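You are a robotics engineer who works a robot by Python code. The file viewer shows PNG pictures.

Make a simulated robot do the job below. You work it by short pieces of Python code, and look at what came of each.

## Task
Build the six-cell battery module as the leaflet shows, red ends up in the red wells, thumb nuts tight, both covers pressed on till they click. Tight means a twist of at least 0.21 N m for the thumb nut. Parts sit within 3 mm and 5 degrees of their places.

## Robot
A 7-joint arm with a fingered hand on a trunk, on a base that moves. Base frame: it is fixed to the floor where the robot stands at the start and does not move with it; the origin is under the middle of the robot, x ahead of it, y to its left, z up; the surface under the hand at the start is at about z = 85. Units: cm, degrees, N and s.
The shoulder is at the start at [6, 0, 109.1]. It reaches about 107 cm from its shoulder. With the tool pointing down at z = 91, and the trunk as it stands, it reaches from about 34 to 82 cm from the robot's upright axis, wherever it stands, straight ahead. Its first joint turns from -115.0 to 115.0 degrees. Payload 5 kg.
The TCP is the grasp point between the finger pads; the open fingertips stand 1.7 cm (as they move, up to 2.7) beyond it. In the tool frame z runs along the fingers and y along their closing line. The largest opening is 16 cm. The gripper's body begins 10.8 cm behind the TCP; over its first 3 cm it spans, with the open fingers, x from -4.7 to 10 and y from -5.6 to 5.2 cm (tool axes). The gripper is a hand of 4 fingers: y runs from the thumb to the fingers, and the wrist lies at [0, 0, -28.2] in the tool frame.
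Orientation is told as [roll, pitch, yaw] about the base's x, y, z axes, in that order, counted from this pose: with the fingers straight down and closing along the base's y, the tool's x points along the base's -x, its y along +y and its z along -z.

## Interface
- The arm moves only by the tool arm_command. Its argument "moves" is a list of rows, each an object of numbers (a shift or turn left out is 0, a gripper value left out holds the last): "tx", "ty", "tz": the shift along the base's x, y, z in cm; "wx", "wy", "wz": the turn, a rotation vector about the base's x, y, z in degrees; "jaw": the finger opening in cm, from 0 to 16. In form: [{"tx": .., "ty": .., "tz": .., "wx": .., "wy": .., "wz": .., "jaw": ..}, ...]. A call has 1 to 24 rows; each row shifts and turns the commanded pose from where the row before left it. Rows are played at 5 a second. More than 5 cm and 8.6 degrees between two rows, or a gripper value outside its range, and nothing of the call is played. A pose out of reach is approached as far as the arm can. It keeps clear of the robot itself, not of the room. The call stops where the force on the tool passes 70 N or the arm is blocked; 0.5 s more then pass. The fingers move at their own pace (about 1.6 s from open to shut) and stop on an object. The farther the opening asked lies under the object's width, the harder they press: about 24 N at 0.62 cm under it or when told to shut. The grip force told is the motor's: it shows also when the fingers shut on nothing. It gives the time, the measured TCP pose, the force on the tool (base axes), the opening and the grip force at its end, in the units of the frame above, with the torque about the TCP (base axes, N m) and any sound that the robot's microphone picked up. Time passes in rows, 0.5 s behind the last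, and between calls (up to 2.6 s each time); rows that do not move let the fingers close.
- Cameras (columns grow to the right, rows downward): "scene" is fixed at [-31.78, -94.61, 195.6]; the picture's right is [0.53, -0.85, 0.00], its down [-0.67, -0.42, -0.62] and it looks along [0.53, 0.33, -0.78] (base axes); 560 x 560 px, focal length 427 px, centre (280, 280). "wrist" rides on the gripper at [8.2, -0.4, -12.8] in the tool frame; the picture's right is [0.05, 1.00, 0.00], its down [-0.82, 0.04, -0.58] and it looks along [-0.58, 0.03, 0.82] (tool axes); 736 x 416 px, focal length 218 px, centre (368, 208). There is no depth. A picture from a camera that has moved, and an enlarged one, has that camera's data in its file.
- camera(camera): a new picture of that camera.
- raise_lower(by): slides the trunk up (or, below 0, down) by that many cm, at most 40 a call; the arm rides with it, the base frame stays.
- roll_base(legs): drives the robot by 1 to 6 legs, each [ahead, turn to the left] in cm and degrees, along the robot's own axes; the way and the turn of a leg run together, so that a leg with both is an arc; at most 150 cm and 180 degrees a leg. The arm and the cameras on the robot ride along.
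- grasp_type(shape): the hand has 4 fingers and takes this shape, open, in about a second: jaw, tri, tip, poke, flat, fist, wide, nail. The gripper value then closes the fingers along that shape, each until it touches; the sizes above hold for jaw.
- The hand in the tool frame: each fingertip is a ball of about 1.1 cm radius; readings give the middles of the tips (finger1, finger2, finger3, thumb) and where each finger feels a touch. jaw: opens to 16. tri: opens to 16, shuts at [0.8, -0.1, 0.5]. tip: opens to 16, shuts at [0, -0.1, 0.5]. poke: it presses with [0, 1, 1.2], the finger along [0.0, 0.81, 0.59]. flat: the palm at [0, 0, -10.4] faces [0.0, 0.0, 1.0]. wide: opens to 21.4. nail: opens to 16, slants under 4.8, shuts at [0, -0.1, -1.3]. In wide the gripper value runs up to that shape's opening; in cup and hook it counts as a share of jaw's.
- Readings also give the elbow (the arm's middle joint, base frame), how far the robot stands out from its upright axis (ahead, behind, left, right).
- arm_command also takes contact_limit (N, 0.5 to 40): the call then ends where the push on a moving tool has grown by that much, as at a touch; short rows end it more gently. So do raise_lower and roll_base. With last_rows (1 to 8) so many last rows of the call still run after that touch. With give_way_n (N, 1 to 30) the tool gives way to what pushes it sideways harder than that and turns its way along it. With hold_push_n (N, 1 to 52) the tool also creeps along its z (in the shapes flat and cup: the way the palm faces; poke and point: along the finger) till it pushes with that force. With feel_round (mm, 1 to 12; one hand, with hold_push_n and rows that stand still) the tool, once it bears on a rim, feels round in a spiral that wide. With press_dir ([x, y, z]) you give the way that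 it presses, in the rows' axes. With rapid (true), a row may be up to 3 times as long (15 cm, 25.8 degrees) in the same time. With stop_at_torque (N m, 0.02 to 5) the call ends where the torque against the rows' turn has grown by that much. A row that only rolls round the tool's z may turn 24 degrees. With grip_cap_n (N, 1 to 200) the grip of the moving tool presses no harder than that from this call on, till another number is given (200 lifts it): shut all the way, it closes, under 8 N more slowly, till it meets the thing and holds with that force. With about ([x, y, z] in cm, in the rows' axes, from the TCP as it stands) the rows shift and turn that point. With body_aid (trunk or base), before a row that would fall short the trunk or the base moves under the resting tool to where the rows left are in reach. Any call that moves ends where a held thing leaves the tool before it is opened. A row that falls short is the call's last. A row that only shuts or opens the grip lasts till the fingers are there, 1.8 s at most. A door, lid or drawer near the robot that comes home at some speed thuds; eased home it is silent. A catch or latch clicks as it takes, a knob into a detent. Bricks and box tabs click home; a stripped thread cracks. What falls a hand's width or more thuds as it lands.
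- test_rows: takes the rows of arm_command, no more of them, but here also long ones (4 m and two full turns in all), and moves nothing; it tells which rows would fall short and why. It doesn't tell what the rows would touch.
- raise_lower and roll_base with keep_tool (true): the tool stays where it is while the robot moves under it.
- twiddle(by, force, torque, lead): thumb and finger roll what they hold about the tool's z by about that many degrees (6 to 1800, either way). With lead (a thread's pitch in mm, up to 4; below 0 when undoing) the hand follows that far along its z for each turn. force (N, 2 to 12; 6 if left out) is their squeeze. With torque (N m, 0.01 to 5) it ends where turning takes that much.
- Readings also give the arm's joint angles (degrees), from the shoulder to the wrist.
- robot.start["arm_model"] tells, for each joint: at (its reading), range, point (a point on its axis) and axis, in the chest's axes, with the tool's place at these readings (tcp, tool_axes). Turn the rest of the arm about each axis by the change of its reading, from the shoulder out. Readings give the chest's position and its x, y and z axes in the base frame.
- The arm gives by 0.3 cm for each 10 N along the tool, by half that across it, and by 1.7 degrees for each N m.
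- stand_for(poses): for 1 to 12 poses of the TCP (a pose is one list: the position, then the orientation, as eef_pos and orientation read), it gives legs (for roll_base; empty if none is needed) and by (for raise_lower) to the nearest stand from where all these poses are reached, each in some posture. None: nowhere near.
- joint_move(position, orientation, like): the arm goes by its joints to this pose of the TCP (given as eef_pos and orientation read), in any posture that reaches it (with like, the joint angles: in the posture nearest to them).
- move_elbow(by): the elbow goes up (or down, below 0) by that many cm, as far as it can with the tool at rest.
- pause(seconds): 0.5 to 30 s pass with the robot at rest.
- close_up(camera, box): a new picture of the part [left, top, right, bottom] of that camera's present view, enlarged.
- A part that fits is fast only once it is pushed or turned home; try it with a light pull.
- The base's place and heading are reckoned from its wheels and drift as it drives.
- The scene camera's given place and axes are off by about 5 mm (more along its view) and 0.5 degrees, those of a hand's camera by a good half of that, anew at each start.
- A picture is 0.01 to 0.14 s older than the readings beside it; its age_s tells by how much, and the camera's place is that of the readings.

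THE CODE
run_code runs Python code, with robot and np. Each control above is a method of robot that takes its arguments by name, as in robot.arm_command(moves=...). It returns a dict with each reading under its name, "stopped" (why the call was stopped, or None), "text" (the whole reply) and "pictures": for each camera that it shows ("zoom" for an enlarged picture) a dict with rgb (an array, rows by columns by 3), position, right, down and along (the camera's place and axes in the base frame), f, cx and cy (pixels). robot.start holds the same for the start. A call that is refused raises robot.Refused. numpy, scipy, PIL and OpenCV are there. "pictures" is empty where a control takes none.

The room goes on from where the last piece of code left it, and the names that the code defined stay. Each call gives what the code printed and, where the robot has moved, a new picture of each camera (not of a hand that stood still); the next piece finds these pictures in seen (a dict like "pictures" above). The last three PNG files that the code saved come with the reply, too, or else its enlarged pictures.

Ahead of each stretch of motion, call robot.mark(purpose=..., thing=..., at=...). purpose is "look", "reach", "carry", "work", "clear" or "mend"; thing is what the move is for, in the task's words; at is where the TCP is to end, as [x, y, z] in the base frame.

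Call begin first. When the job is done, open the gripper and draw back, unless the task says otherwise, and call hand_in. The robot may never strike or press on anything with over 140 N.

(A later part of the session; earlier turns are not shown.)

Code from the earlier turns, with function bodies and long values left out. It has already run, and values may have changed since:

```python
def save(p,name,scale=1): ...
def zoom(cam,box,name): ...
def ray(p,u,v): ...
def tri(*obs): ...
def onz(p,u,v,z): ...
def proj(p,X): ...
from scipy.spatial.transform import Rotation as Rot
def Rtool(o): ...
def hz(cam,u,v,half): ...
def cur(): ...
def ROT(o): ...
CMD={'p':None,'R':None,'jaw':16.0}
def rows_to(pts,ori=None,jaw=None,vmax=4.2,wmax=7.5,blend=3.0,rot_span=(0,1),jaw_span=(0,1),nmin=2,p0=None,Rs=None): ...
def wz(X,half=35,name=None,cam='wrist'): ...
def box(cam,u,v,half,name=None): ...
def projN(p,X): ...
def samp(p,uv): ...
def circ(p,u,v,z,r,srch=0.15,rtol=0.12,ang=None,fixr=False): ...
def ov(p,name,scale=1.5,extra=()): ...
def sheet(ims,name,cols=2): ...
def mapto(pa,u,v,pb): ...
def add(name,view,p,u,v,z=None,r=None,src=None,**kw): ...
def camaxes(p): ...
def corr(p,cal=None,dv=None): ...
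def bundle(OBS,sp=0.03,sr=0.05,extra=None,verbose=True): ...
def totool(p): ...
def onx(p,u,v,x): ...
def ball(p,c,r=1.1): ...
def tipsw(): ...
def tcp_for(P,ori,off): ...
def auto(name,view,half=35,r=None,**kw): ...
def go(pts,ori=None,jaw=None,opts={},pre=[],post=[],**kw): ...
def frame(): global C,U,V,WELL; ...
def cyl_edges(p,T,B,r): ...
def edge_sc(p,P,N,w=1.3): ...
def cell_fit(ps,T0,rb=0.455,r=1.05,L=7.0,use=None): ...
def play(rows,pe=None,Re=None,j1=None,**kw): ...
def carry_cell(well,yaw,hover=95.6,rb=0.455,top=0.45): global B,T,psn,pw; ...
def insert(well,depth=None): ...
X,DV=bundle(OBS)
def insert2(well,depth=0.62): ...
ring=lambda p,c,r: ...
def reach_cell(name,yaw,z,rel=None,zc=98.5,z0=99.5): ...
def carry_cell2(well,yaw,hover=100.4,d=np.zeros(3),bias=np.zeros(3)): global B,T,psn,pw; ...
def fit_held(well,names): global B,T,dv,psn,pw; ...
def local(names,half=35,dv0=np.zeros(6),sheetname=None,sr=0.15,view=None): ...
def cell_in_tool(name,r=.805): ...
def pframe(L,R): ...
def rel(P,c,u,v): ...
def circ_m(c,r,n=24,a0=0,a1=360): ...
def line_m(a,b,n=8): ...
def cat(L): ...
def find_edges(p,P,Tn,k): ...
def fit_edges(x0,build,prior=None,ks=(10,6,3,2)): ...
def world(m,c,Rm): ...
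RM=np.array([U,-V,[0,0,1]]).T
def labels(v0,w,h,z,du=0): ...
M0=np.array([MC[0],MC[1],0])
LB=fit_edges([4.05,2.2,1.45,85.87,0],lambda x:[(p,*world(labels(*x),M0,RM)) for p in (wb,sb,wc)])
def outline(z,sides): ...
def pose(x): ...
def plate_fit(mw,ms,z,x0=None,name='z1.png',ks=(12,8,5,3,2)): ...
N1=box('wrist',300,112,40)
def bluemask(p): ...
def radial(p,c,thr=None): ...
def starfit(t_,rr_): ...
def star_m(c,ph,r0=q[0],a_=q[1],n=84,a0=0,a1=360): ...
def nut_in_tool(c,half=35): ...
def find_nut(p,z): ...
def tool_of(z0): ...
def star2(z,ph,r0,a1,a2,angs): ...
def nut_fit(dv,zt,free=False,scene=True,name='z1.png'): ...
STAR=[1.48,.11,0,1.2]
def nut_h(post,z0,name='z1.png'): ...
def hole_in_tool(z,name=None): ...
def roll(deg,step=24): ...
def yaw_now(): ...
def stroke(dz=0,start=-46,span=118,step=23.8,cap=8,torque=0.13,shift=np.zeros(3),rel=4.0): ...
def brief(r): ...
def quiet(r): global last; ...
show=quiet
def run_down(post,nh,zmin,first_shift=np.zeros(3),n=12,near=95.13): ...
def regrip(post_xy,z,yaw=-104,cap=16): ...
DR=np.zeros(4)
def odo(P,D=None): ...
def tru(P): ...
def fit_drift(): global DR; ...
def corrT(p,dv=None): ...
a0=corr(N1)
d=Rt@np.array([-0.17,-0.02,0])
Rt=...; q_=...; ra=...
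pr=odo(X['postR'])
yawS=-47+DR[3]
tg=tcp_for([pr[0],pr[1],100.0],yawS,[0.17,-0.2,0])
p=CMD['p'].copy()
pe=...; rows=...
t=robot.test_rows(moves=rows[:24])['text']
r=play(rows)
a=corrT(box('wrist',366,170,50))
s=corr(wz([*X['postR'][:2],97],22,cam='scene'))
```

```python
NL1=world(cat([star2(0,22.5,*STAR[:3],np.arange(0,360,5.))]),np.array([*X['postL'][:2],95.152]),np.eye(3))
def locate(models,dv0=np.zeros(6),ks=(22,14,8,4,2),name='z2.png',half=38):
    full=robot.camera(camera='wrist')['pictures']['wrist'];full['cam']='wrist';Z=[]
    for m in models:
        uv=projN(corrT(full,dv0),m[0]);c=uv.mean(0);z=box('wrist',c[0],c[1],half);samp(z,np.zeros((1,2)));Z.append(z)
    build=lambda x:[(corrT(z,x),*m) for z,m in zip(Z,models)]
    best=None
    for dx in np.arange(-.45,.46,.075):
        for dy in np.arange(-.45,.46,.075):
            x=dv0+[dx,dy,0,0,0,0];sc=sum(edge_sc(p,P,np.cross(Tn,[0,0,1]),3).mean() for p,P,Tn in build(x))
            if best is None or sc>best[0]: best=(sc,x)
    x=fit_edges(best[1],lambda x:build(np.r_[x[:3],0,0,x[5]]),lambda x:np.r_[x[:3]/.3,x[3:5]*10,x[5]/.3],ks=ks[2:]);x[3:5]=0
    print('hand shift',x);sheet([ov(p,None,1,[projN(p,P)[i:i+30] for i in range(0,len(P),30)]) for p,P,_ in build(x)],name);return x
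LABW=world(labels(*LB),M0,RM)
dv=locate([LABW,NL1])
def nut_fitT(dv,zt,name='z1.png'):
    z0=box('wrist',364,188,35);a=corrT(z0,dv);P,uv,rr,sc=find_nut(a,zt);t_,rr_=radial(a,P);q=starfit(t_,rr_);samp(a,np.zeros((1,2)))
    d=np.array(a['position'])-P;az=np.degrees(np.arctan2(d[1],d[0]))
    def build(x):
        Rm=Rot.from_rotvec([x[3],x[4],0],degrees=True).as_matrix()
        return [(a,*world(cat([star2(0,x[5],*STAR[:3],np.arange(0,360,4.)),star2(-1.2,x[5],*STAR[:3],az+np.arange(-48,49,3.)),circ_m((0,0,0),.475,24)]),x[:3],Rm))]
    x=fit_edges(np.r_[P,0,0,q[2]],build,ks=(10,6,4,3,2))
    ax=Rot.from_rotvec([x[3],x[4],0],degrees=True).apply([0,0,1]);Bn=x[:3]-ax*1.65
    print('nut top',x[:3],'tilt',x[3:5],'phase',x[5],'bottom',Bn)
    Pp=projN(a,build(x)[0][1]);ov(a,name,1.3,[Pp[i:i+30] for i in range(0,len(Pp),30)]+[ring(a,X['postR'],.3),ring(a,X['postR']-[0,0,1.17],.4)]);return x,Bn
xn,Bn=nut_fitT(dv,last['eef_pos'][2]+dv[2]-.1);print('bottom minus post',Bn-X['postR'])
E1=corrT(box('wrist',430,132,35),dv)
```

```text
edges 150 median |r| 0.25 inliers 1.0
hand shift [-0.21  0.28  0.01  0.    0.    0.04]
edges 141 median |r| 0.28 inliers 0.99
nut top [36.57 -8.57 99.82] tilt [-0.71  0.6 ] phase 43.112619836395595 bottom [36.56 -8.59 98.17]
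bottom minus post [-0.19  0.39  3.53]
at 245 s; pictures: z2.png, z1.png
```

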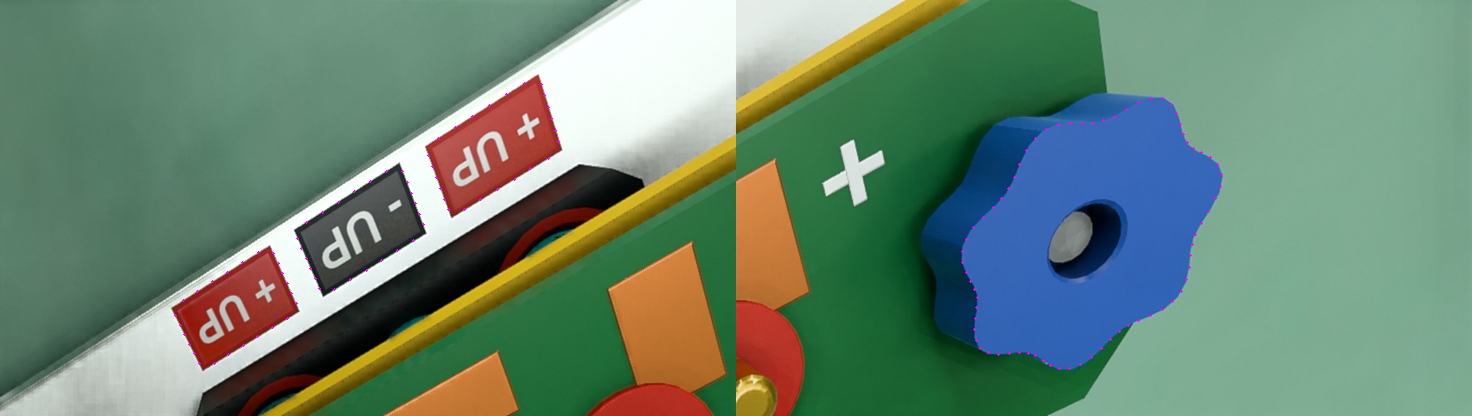

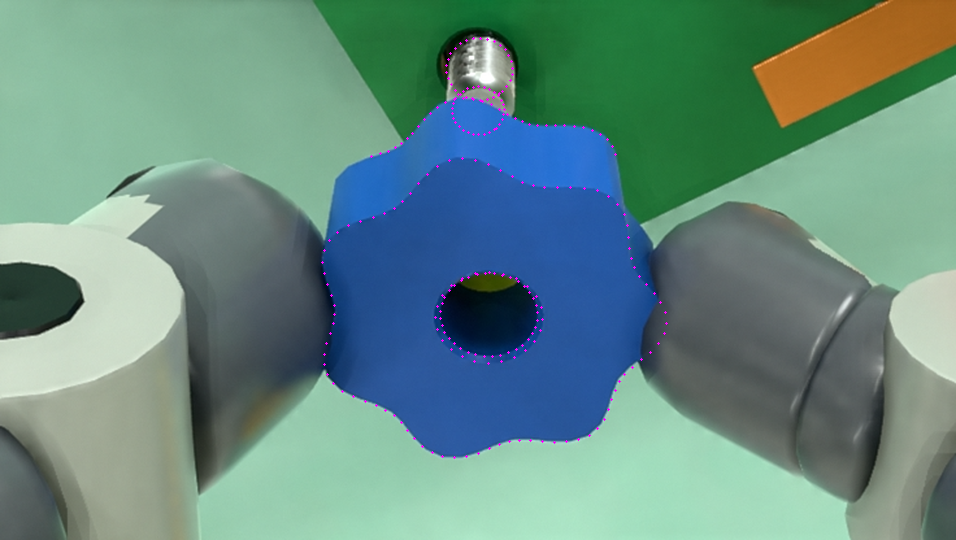

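```python
p=CMD['p'].copy();d=np.array([0.2,-0.3,0])
r=go([p+d+[0,0,-1.2],p+d+[0,0,-3.1]],vmax=1.0,blend=.8)
dv=locate([LABW,NL1],dv0=dv)
xn,Bn=nut_fitT(dv,last['eef_pos'][2]+dv[2]-.05);off=Bn-X['postR'];print('bottom minus post',off)
```

```text
246.9 [37.1, -8.89, 96.8] -47.4 F [-0.1, -1.1, 0.4] M [0.01, 0.01, -0.01] gap 2.73 grip 3.9 [None, [0.25, 1.56, 0.66], None, [0.14, -1.58, 0.39]] None
   err [ 0.28  0.18 -0.1 ] [-0.22 -0.2  -0.07]
edges 149 median |r| 0.26 inliers 0.99
hand shift [-0.19  0.2   0.    0.    0.    0.05]
edges 137 median |r| 0.21 inliers 0.99
nut top [36.95 -8.85 96.84] tilt [-1.04  1.1 ] phase -8.323826191763134 bottom [36.92 -8.88 95.19]
bottom minus post [0.18 0.1  0.54]
at 247 s; pictures: scene, wrist, z2.png, z1.png
```

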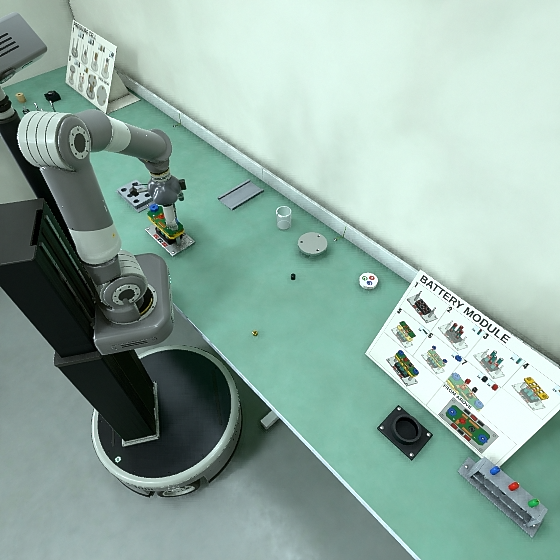

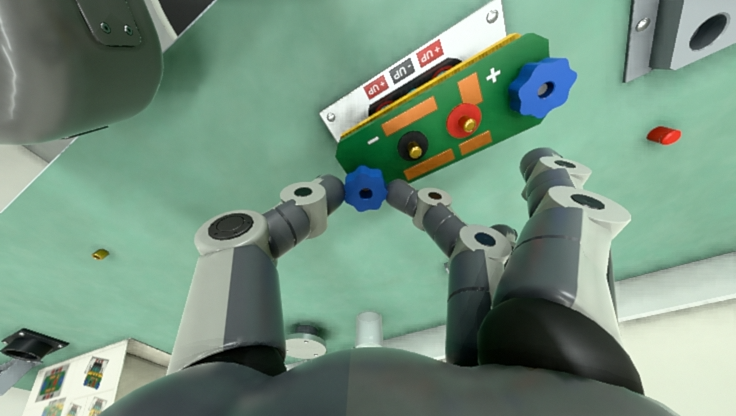

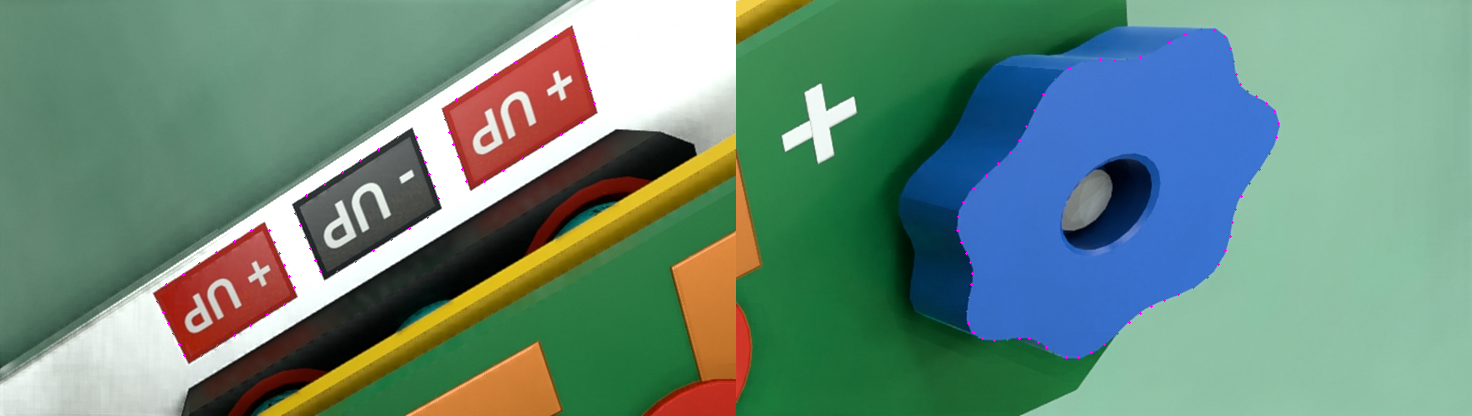

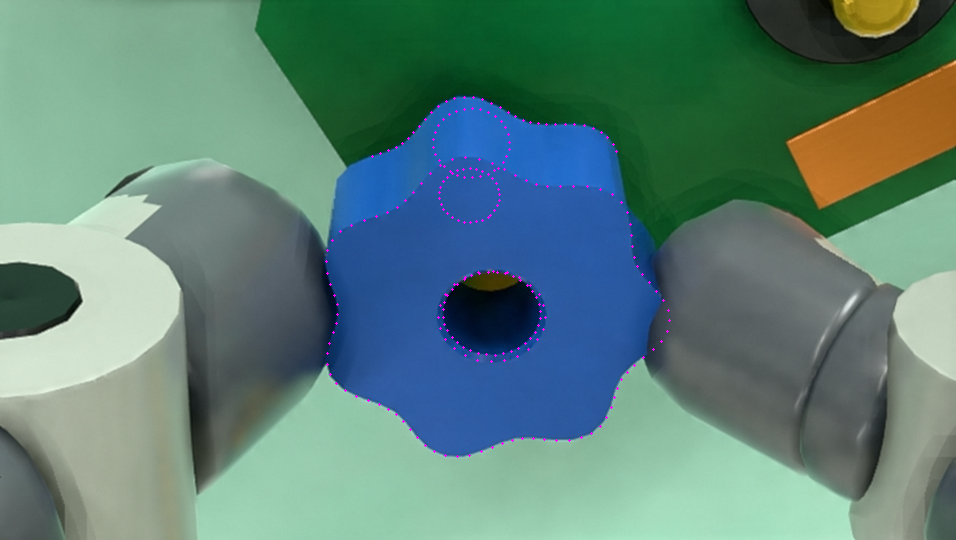

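```python
rows=[dict(tx=-.1,ty=-.06,tz=-.1,wx=.35,wy=-.35),dict(tx=-.09,ty=-.06,tz=-.1,wx=.35,wy=-.35)]+[dict(tz=-.1)]+[dict(tz=-.2)]*6
r=play(rows,contact_limit=2.5)
dv=locate([LABW,NL1],dv0=dv)
xn,Bn=nut_fitT(dv,last['eef_pos'][2]+dv[2]-.05);off=Bn-X['postR'];print('bottom minus post',off)
```

```text
248.6 [36.73, -8.98, 96.19] -47.3 F [0.3, 0.7, -0.1] M [0.0, 0.0, -0.02] gap 2.74 grip 4.9 [None, [0.17, 1.6, 0.57], None, [0.2, -1.52, 0.42]] stopped in row 6: the force on the tool changed by as much as was asked; the commanded pose now lies on the row's line, as far along as the tool got
edges 149 median |r| 0.28 inliers 1.0
hand shift [-0.23  0.3   0.08  0.    0.    0.1 ]
edges 139 median |r| 0.23 inliers 0.99
nut top [36.72 -8.97 96.2 ] tilt [0.14 0.65] phase -8.094846087878494 bottom [36.7  -8.97 94.55]
bottom minus post [-0.04  0.02 -0.09]
at 249 s; pictures: scene, wrist, z2.png, z1.png
```

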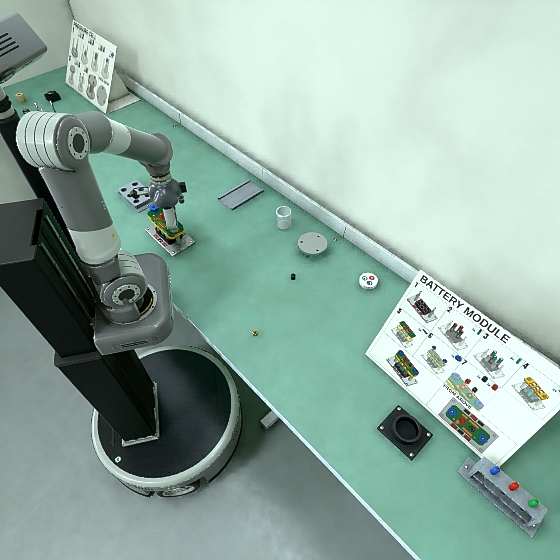

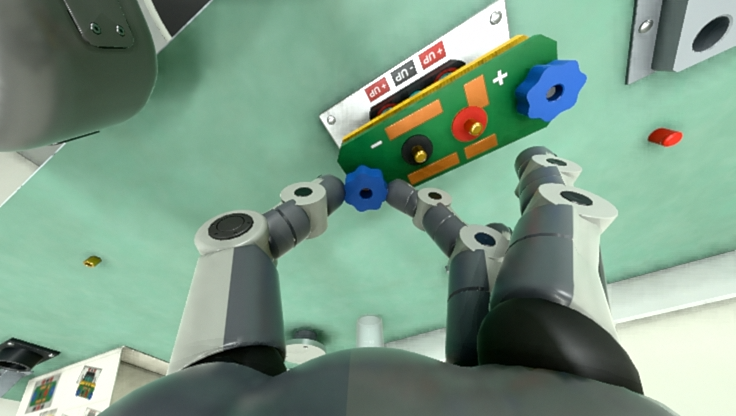

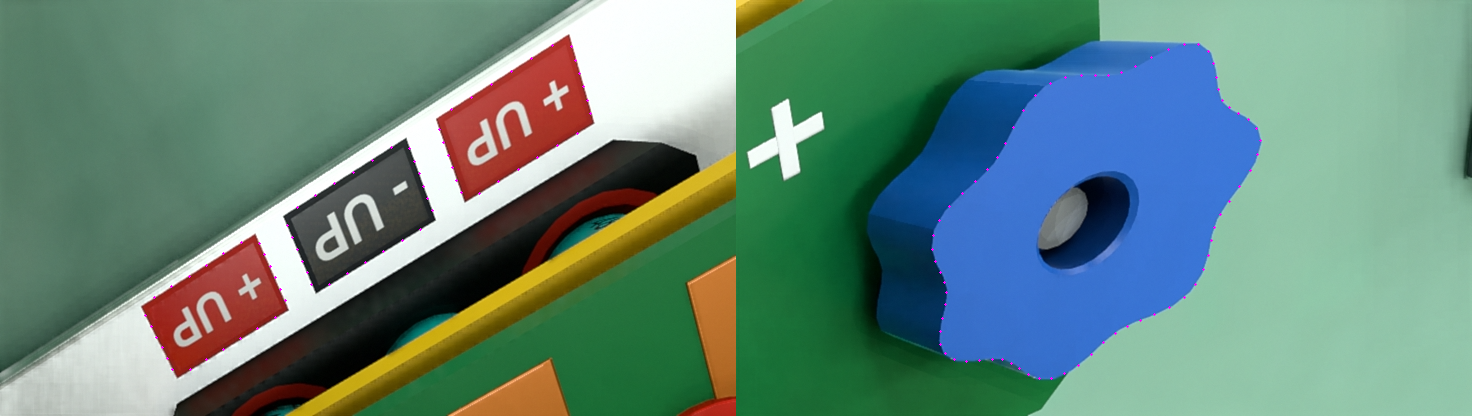

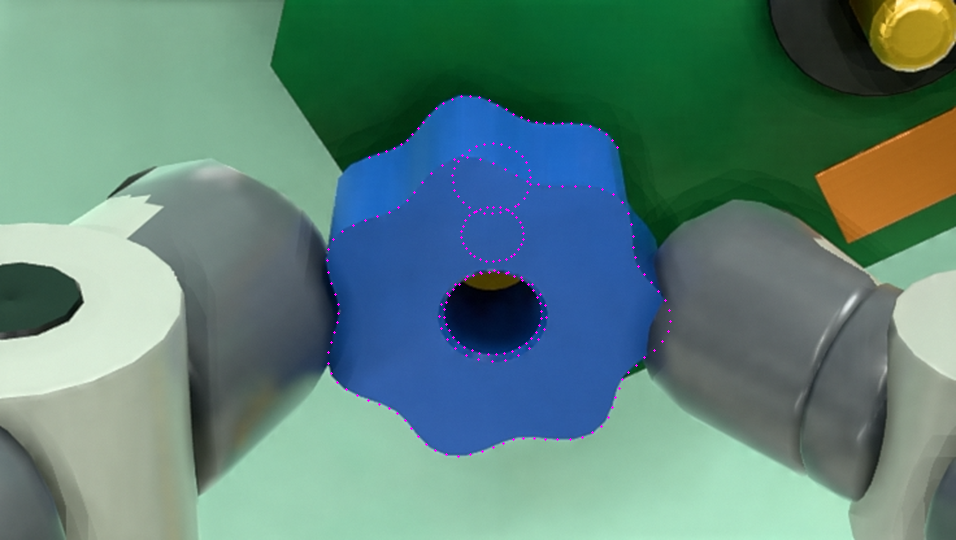

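```python
r=play([dict(tx=.03,ty=-.01,tz=-.08)]+[dict(tz=-.12)]*6,contact_limit=3.5)
dv=locate([LABW,NL1],dv0=dv)
xn,Bn=nut_fitT(dv,last['eef_pos'][2]+dv[2]-.05);off=Bn-X['postR'];print('bottom minus post',off)
```

```text
250.6 [36.85, -9.19, 95.65] -47.3 F [2.3, 1.7, -0.2] M [0.0, -0.02, 0.01] gap 2.72 grip 6.9 [None, [0.21, 1.54, 0.66], None, [0.18, -1.37, 0.39]] stopped in row 7: the force on the tool changed by as much as was asked; the commanded pose now lies on the row's line, as far along as the tool got
edges 150 median |r| 0.26 inliers 1.0
hand shift [-0.29  0.34 -0.04  0.    0.   -0.01]
edges 134 median |r| 0.21 inliers 0.99
nut top [36.73 -8.94 95.71] tilt [0.18 0.16] phase 41.565685766145265 bottom [36.73 -8.94 94.06]
bottom minus post [-0.01  0.05 -0.59]
at 251 s; pictures: scene, wrist, z2.png, z1.png
```

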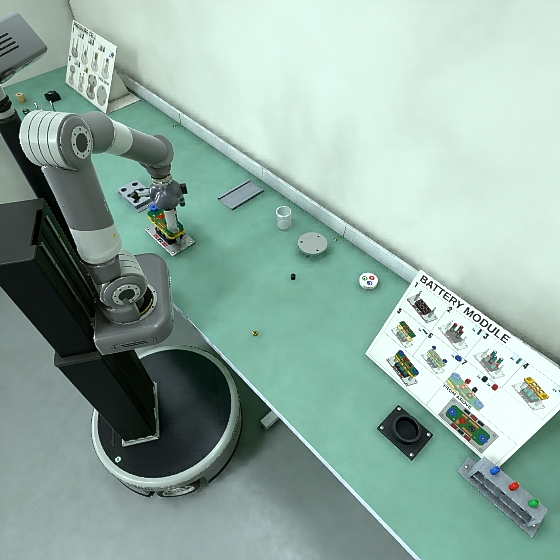

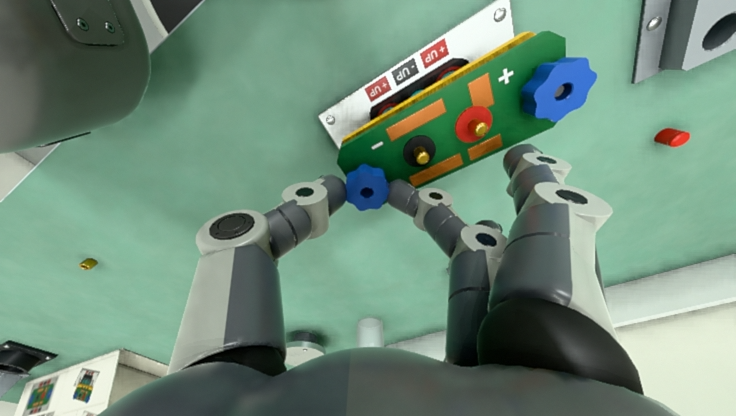

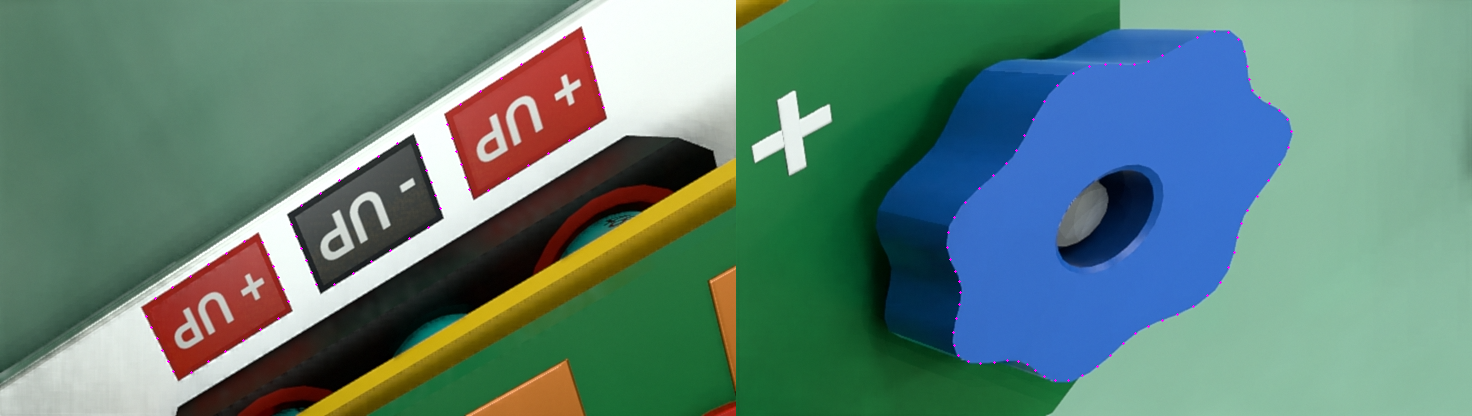

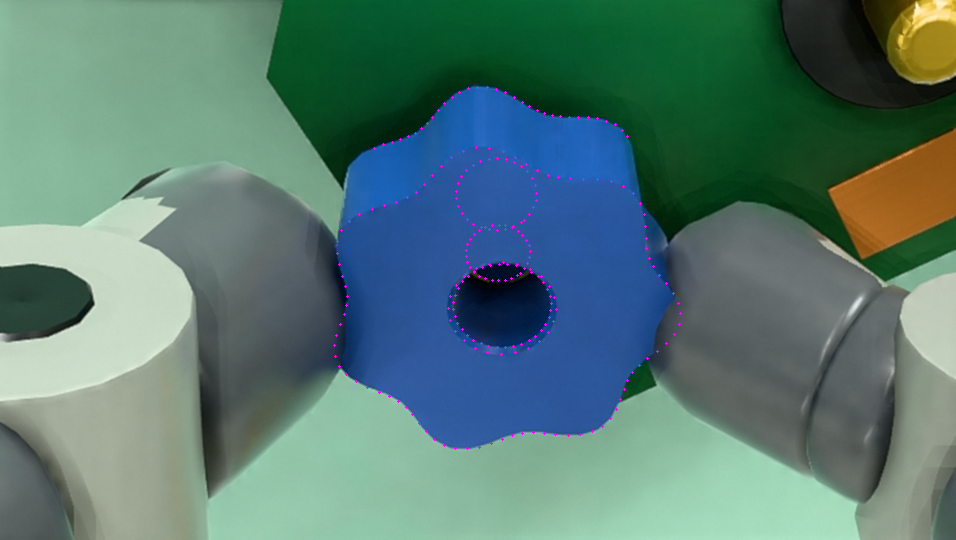

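```python
z0=box('wrist',364,188,35);a=corrT(z0,dv);tcp,Rt=tool_of(z0);tcpT=tru(tcp)+dv[:3];q_=Rt.T@(xn[:3]-tcpT);print('nut in tool',q_,CMD['p'],tcp)
sh=Rt@np.array([q_[0]-.03,q_[1]+.05,0])+[.03,.02,0];print(sh)
robot.mark(purpose='work',thing='second thumb nut',at=[float(v) for v in last['eef_pos']])
def stroke(dz=0,start=-47,span=117,step=23.8,cap=8,torque=0.13,shift=np.zeros(3),rel=4.0,push=0):
    back=(yaw_now()-start+180)%360-180
    rows=[dict(jaw=rel)] if CMD['jaw']<3 else []
    if abs(back)>1: rows+=roll(back,23.8)
    rows+=[dict(tx=float(shift[0]),ty=float(shift[1]),tz=float(dz)),dict(jaw=0)]+([dict(tz=-push)] if push else [])+roll(span,step)
    return play(rows,grip_cap_n=cap,stop_at_torque=torque)
CMD['R']=Rot.from_euler('z',yaw_now(),degrees=True)*Rot.from_rotvec(Rot.from_euler('xyz',[*CMD['R'].as_euler('xyz',degrees=True)[:2],0],degrees=True).as_rotvec())
print(CMD['R'].as_euler('xyz',degrees=True),last['orientation'])
lev=(Rot.from_euler('z',yaw_now(),degrees=True)*CMD['R'].inv()).as_rotvec(degrees=True)
r=play([dict(jaw=4.0),dict(tx=float(sh[0]),ty=float(sh[1]),tz=0.05,wx=float(lev[0]*.7),wy=float(lev[1]*.7)),dict(jaw=0),dict(tz=-.06)]+roll(117,16.8),grip_cap_n=8,stop_at_torque=.13)
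nh=nut_h('postR',95.8)
```

```text
nut in tool [ 0.27 -0.06  0.01] [36.66 -9.2  95.65] [36.87 -9.24 95.75]
[-0.14  0.19 -0.  ]
[  0.99   0.04 -47.33] [0.9, 0.0, -47.3]
254.6 [36.73, -9.01, 95.71] -164.6 F [1.0, 2.2, 0.2] M [-0.04, 0.02, 0.02] gap 2.64 grip 8.5 [None, [0.02, 1.46, 0.54], None, [0.07, -1.68, 0.35]] None
edges 133 median |r| 0.26 inliers 1.0
nut top z 95.65 phase 28.5
at 255 s; pictures: scene, wrist, z1.png
```

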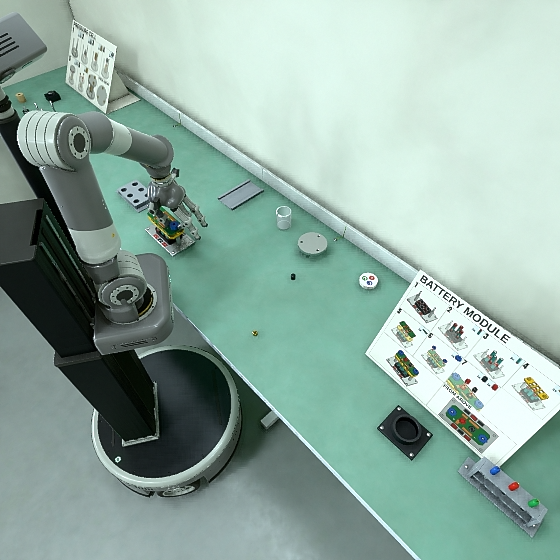

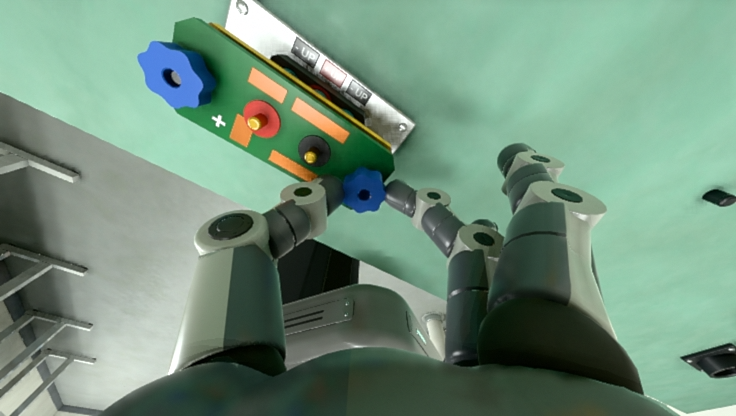

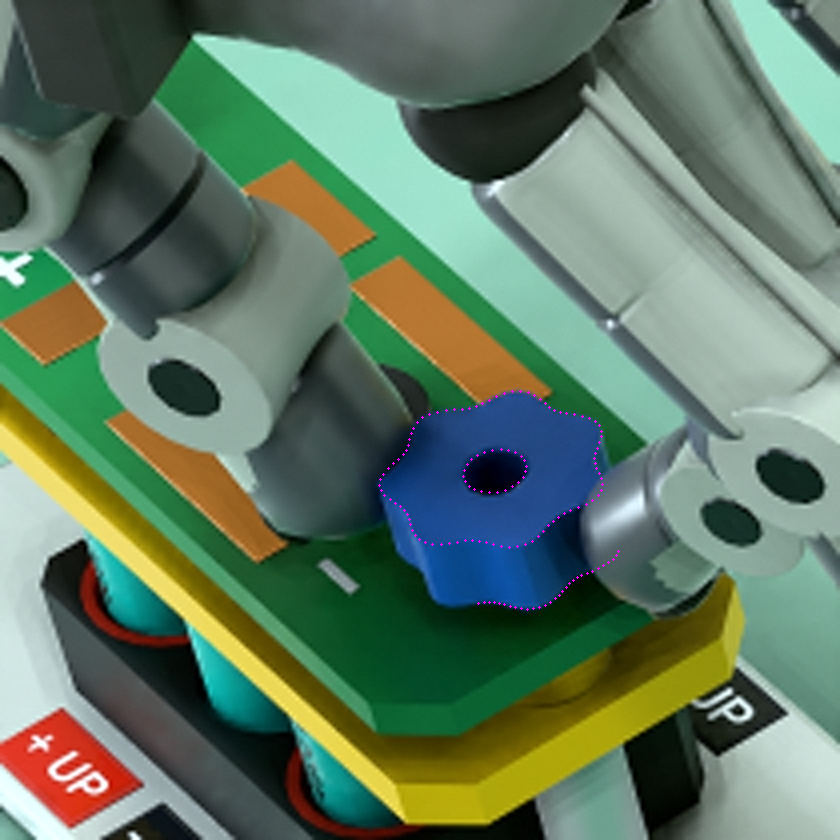

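```python
def run_down(post,nh,zmin,n=14,near=95.185):
    slow=0
    for i in range(n):
        dz=min(0,max(-0.04,zmin-CMD['p'][2]))
        r=stroke(dz=dz)
        prev=nh;nh=nut_h(post,nh[0]+.2)
        slow=slow+1 if prev[0]-nh[0]<0.015 else 0
        if r['stopped'] or nh[0]<near or slow>=2: break
    return nh
nh=run_down('postR',nh,95.32)
```

```text
259.8 [36.68, -9.01, 95.76] -164.2 F [1.0, 3.5, 0.7] M [-0.02, -0.02, 0.03] gap 2.43 grip 8.1 [None, [-0.06, 1.37, 0.74], None, [0.0, -1.61, 0.43]] None
edges 123 median |r| 0.27 inliers 0.98
nut top z 95.611 phase 15.1
264.7 [36.62, -9.02, 95.49] -164.2 F [-0.9, 2.1, -0.2] M [-0.02, -0.06, 0.03] gap 2.6 grip 8.1 [None, [0.07, 1.5, 0.58], None, [0.08, -1.6, 0.41]] None
edges 132 median |r| 0.3 inliers 0.99
nut top z 95.575 phase 3.4
269.7 [36.63, -9.01, 95.44] -164.3 F [-1.5, 0.9, -1.2] M [-0.06, 0.0, 0.04] gap 2.7 grip 8.1 [None, [0.11, 1.5, 0.52], None, [-0.09, -1.65, 0.34]] None
edges 127 median |r| 0.29 inliers 1.0
nut top z 95.541 phase 10.9
274.8 [36.66, -8.97, 95.46] -164.4 F [1.6, 3.0, 0.4] M [-0.01, 0.02, 0.01] gap 2.59 grip 8.0 [None, [-0.17, 1.51, 0.66], None, [0.08, -1.59, 0.37]] None
edges 137 median |r| 0.27 inliers 1.0
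nut top z 95.503 phase 47.7
280.0 [36.69, -8.87, 95.56] -164.3 F [0.8, 3.0, 0.6] M [-0.04, -0.05, 0.04] gap 2.44 grip 8.2 [None, [0.08, 1.5, 0.54], None, [-0.15, -1.61, 0.43]] None
edges 129 median |r| 0.24 inliers 1.0
nut top z 95.46 phase 35.7
285.1 [36.62, -8.83, 95.49] -164.0 F [-1.8, 1.6, -0.2] M [-0.03, -0.04, 0.03] gap 2.66 grip 7.7 [None, [-0.14, 1.39, 0.62], None, [0.16, -1.66, 0.46]] None
edges 126 median |r| 0.28 inliers 0.99
nut top z 95.42 phase 21.7
290.0 [36.52, -8.94, 95.46] -164.2 F [-1.5, 0.5, 0.6] M [-0.04, 0.02, 0.08] gap 2.7 grip 7.9 [None, [-0.01, 1.5, 0.58], None, [0.04, -1.41, 0.39]] None
edges 123 median |r| 0.29 inliers 1.0
nut top z 95.383 phase 16.1
295.1 [36.67, -8.87, 95.45] -164.4 F [1.4, 2.9, 0.1] M [-0.05, -0.02, 0.01] gap 2.57 grip 7.9 [None, [-0.02, 1.51, 0.56], None, [0.0, -1.65, 0.42]] None
edges 135 median |r| 0.28 inliers 0.99
nut top z 95.343 phase 2.5
300.3 [36.59, -8.98, 95.37] -164.3 F [0.5, 2.0, -0.4] M [-0.05, 0.0, 0.05] gap 2.5 grip 7.8 [None, [-0.04, 1.51, 0.64], None, [-0.01, -1.5, 0.42]] None
edges 127 median |r| 0.26 inliers 1.0
nut top z 95.302 phase 41.0
305.5 [36.6, -8.98, 95.42] -164.5 F [1.8, 1.7, 0.4] M [-0.1, -0.06, 0.01] gap 2.71 grip 8.1 [None, [0.08, 1.53, 0.67], None, [0.1, -1.63, 0.46]] None
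edges 129 median |r| 0.28 inliers 0.98
nut top z 95.26 phase 27.7
311.4 [36.61, -8.73, 95.44] -164.1 F [1.7, 1.4, -0.3] M [-0.04, -0.02, -0.01] gap 2.55 grip 7.7 [None, [0.04, 1.52, 0.66], None, [0.04, -1.49, 0.39]] None
edges 123 median |r| 0.29 inliers 1.0
nut top z 95.218 phase 14.7
316.5 [36.5, -8.86, 95.49] -164.2 F [-4.1, 0.9, 1.3] M [0.0, 0.05, 0.14] gap 2.54 grip 8.1 [None, [0.05, 1.51, 0.54], None, [0.01, -1.63, 0.43]] None
edges 117 median |r| 0.27 inliers 0.99
nut top z 95.187 phase 16.8
321.7 [36.43, -8.88, 95.36] -164.1 F [-3.9, 0.0, 0.8] M [0.0, -0.01, 0.16] gap 2.72 grip 8.1 [None, [-0.06, 1.53, 0.61], None, [0.16, -1.5, 0.52]] None
edges 121 median |r| 0.26 inliers 1.0
nut top z 95.183 phase 46.6
at 322 s; pictures: scene, wrist, z1.png
```

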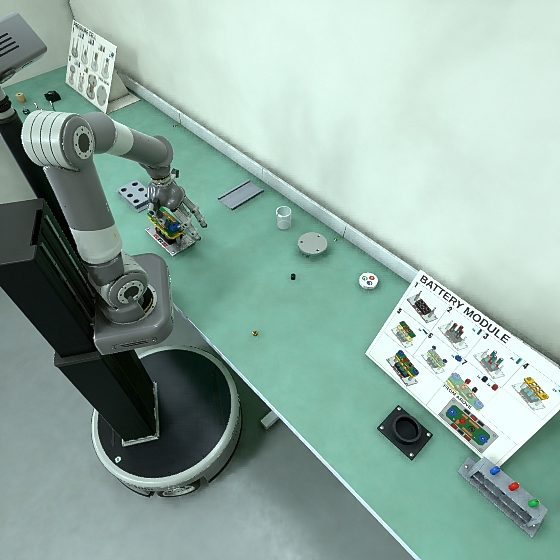

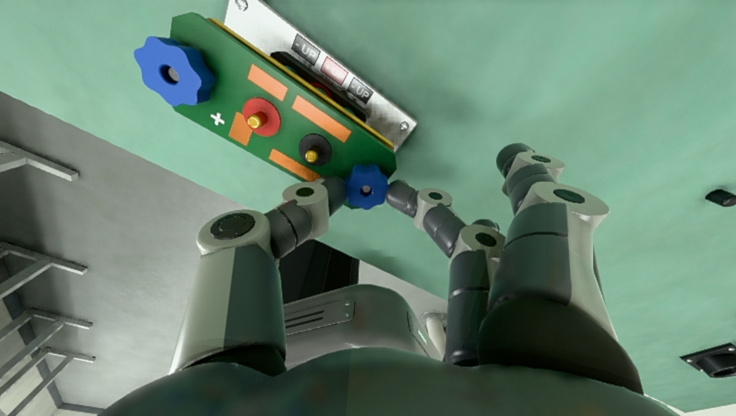

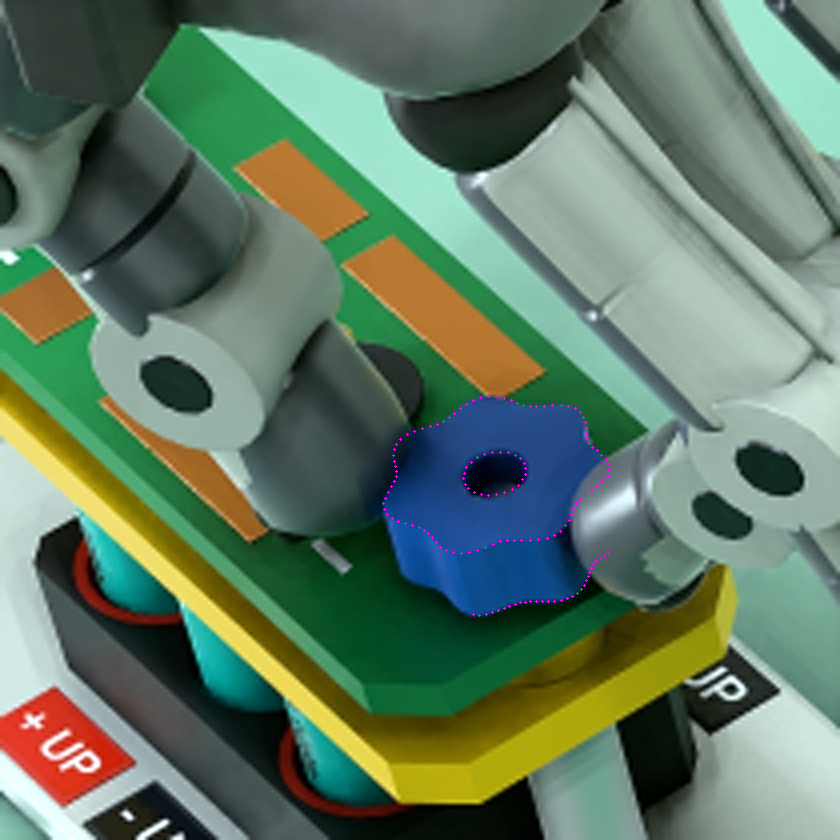

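```python
c0=CMD['p'].copy();print(c0)
r=regrip([c0[0]-.03,c0[1]+.04],c0[2],yaw=-98,cap=20);print(r.get('mean force'))
r=play(roll(36,1.5),stop_at_torque=0.30)
nh=nut_h('postR',95.35)
```

```text
[36.52 -9.   95.32]
325.7 [36.6, -9.13, 95.49] -97.8 F [-0.6, -0.5, 0.0] M [0.01, -0.05, 0.01] gap 2.62 grip 20.6 [None, [0.09, 1.61, 0.57], None, [0.09, -1.44, 0.42]] None
[-0.16, -0.63, 0.01]
332.4 [36.57, -8.94, 95.42] -126.5 F [-1.1, -0.6, -0.2] M [0.0, 0.0, 0.21] gap 2.51 grip 19.7 [None, [-0.05, 1.61, 0.64], None, [0.03, -1.47, 0.41]] stopped in row 21: the torque grew by the amount asked; the commanded pose is now the measured one
edges 125 median |r| 0.28 inliers 0.99
nut top z 95.176 phase 27.9
at 332 s; pictures: scene, wrist, z1.png
```

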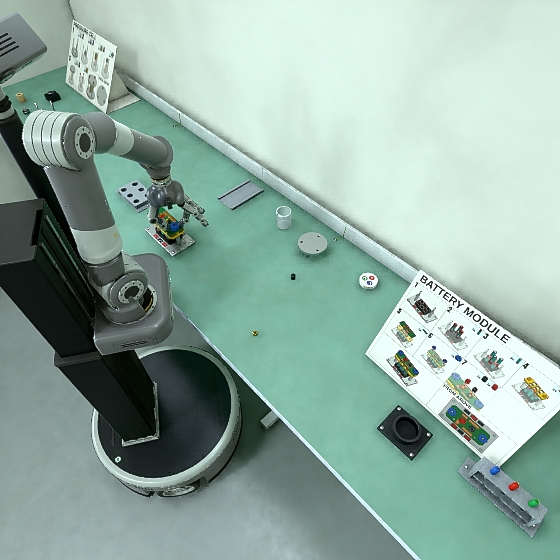

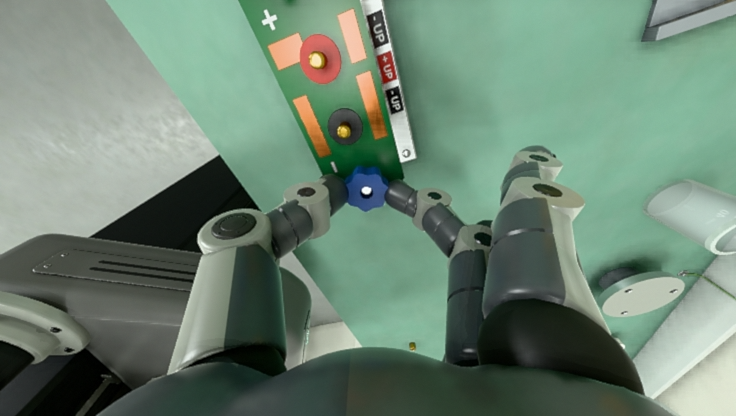

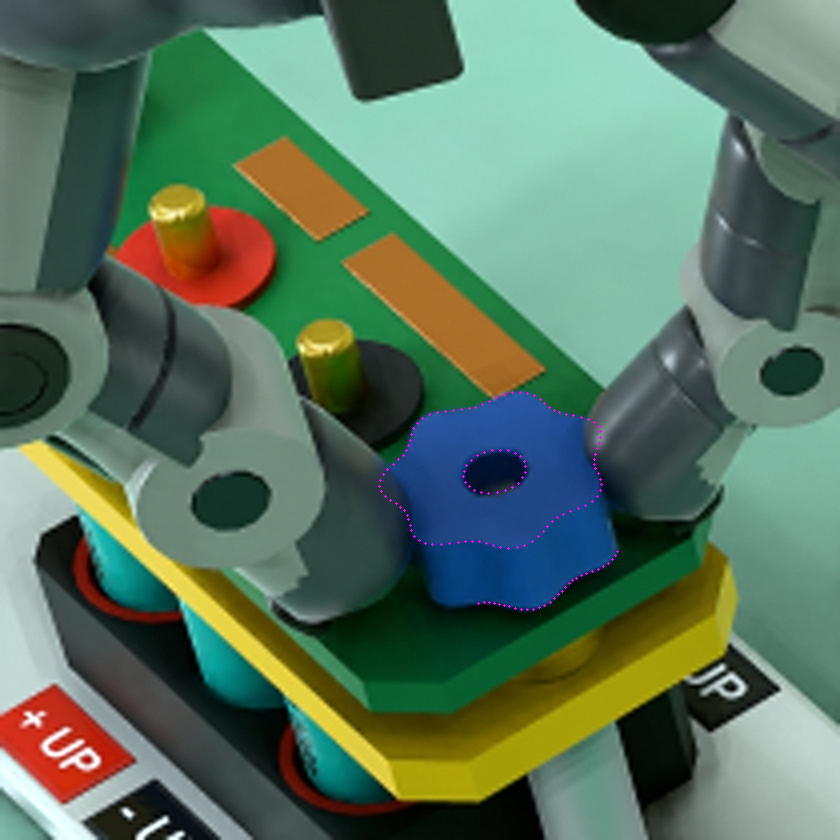

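```python
CMD['p']=np.array(last['eef_pos'],float);CMD['R']=ROT(last['orientation'])
r=play(roll(16,1.0),stop_at_torque=0.14)
nh=nut_h('postR',95.35)
r=robot.pause(seconds=0.5);show(r)
```

```text
336.6 [36.57, -8.9, 95.41] -135.7 F [-1.2, -0.6, 0.0] M [-0.03, -0.03, 0.28] gap 2.5 grip 19.9 [None, [0.02, 1.7, 0.56], None, [-0.04, -1.4, 0.38]] stopped in row 12: the torque grew by the amount asked; the commanded pose is now the measured one
edges 125 median |r| 0.28 inliers 1.0
nut top z 95.176 phase 20.4
337.2 [36.57, -8.9, 95.41] -135.9 F [-0.3, -0.3, 1.0] M [0.02, -0.04, 0.26] gap 2.5 grip 19.6 [None, [0.01, 1.64, 0.56], None, [-0.03, -1.5, 0.4]] None
at 337 s; pictures: scene, wrist, z1.png
```

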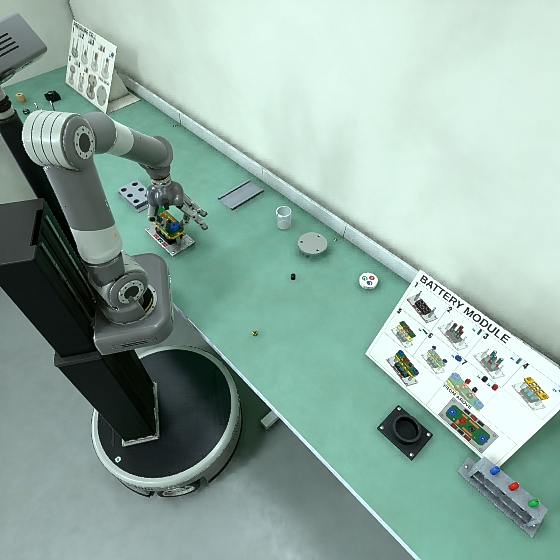

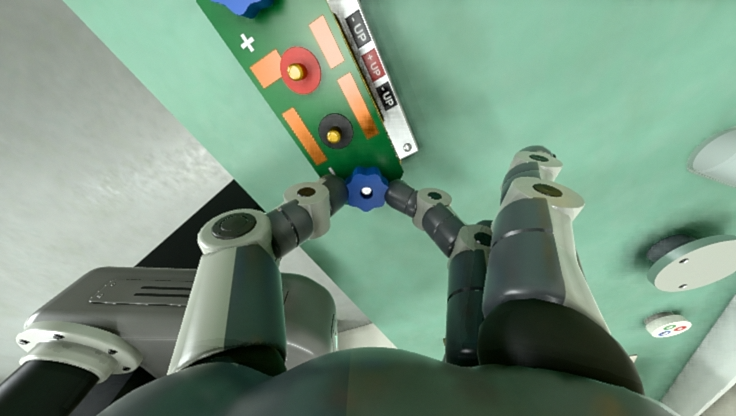

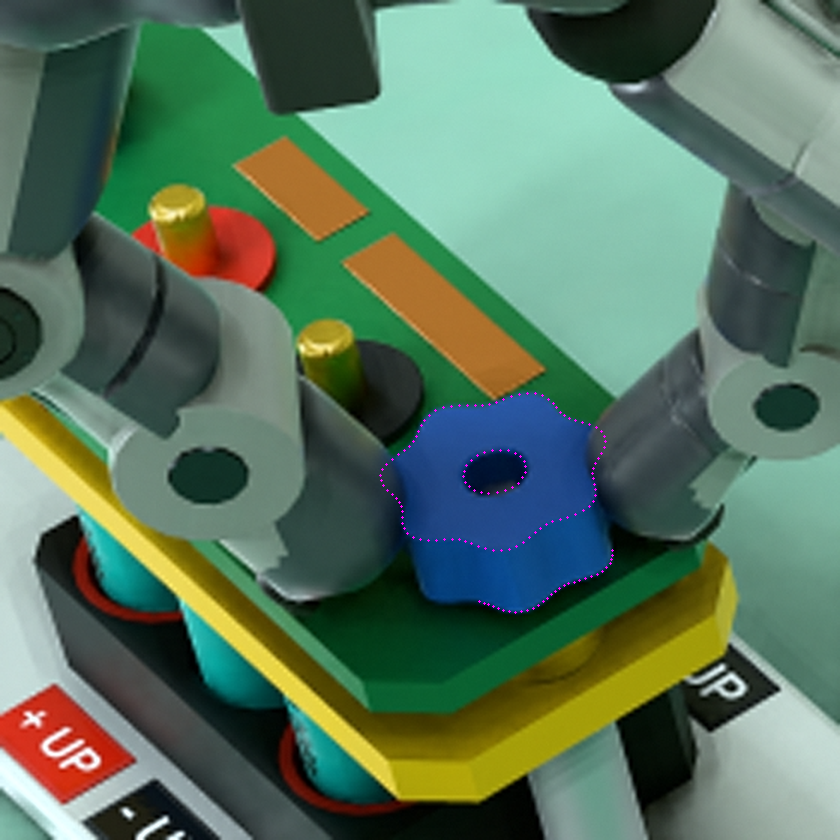

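```python
CMD['p']=np.array(last['eef_pos'],float);CMD['R']=ROT(last['orientation'])
robot.mark(purpose='clear',thing='second thumb nut',at=[36.6,-8.9,99])
r=play([dict(jaw=4.3)])
p=CMD['p'].copy();bias=np.array([36.57,-9.02,0])-odo(X['postR'])*[1,1,0];print(bias)
tg=odo(X['postL'])*[1,1,0]+bias+[0,0,95.45]
robot.mark(purpose='reach',thing='first thumb nut',at=[float(v) for v in tg])
r=go([[p[0],p[1],99.5],[tg[0],tg[1],99.5],tg],ori=-118,jaw=4.5,blend=[2.5,2.5],vmax=2.4,rot_span=(.2,.8))
q_,Rt,ra=hole_in_tool(95.15,'z2.png');print('nut in tool',q_,ra)
nhR=nut_h('postR',95.35,'z1.png')
```

```text
339.3 [36.6, -8.98, 95.23] -136.2 F [1.0, -0.5, -0.1] M [0.06, 0.01, 0.04] gap 4.23 grip 0.0 None None
[ 0.21 -0.24  0.  ]
341.9 [39.81, 3.18, 95.33] -118.2 F [-0.1, -0.3, -0.2] M [-0.02, 0.03, -0.01] gap 4.28 grip 0.1 None None
   err [ 0.04  0.15 -0.12] [-0.17  0.32 -0.2 ]
nut in tool [ 0.13 -0.11  0.03] 0.43024869072945304
edges 142 median |r| 0.28 inliers 1.0
nut top z 95.179 phase 21.3
at 342 s; pictures: scene, wrist, z2.png, z1.png
```

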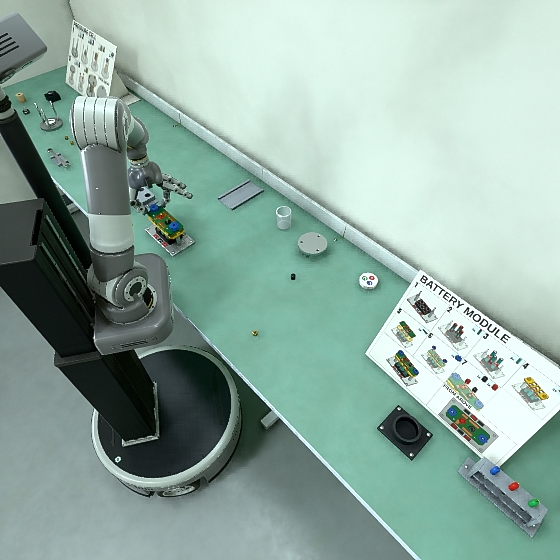

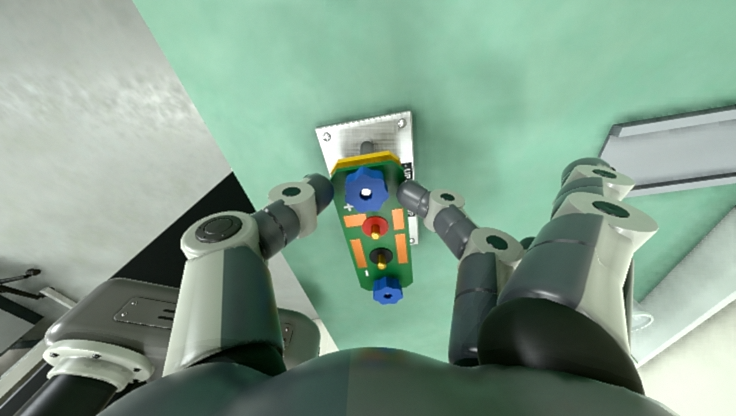

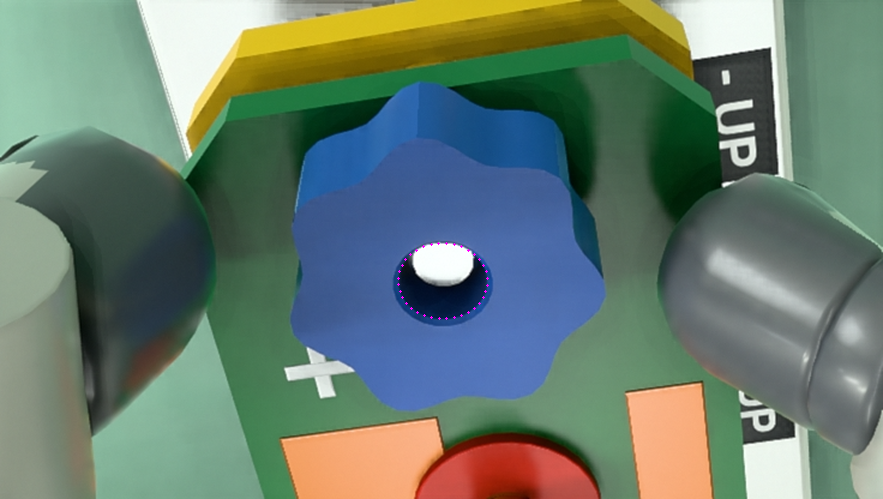

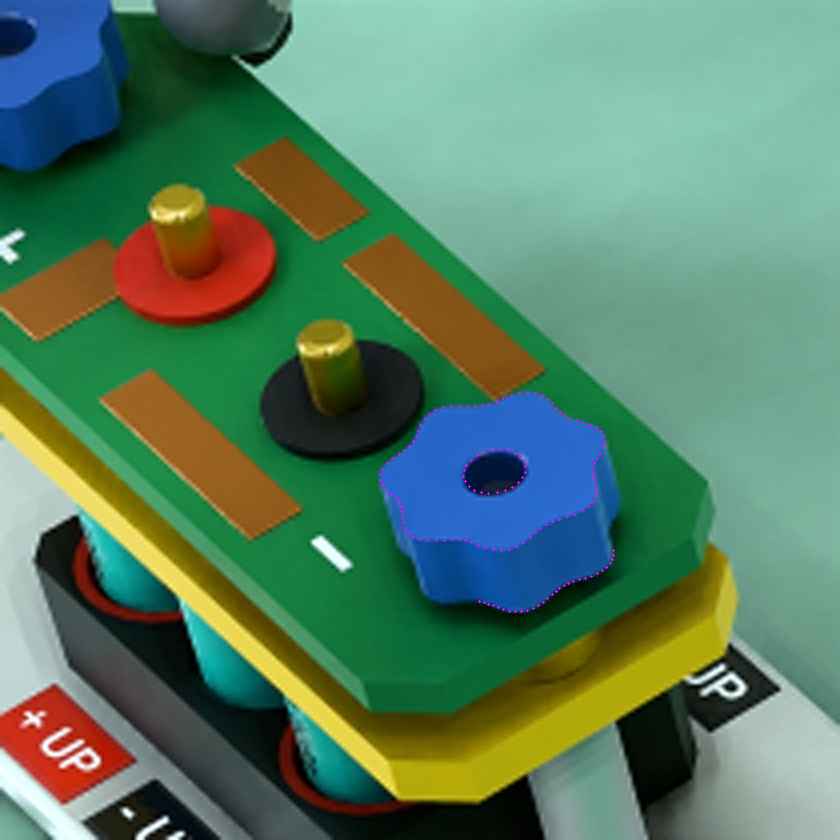

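```python
robot.mark(purpose='work',thing='first thumb nut',at=[float(v) for v in last['eef_pos']])
d=Rt@np.array([0.05,-0.02,-0.09])
r=play([dict(tx=float(d[0]),ty=float(d[1]),tz=float(d[2])),dict(jaw=0),dict(),dict()],grip_cap_n=20)
r=play(roll(36,1.5),stop_at_torque=0.33)
nh=nut_h('postL',95.35)
r=robot.pause(seconds=0.5);show(r)
```

```text
343.9 [39.75, 3.11, 95.39] -118.2 F [-1.7, -0.8, 0.1] M [0.03, -0.05, 0.02] gap 2.55 grip 20.3 [None, [0.02, 1.74, 0.5], None, [0.09, -1.43, 0.36]] None
350.3 [39.71, 3.09, 95.4] -137.3 F [-1.8, -0.5, -0.1] M [-0.04, -0.05, 0.29] gap 2.51 grip 19.5 [None, [-0.01, 1.55, 0.64], None, [-0.03, -1.39, 0.42]] stopped in row 14: the torque grew by the amount asked; the commanded pose is now the measured one
edges 128 median |r| 0.29 inliers 1.0
nut top z 95.149 phase 19.1
350.9 [39.71, 3.09, 95.4] -137.4 F [-0.4, -0.2, -0.4] M [0.02, -0.05, 0.25] gap 2.51 grip 19.9 [None, [0.01, 1.69, 0.56], None, [0.02, -1.37, 0.41]] None
at 351 s; pictures: scene, wrist, z1.png
```

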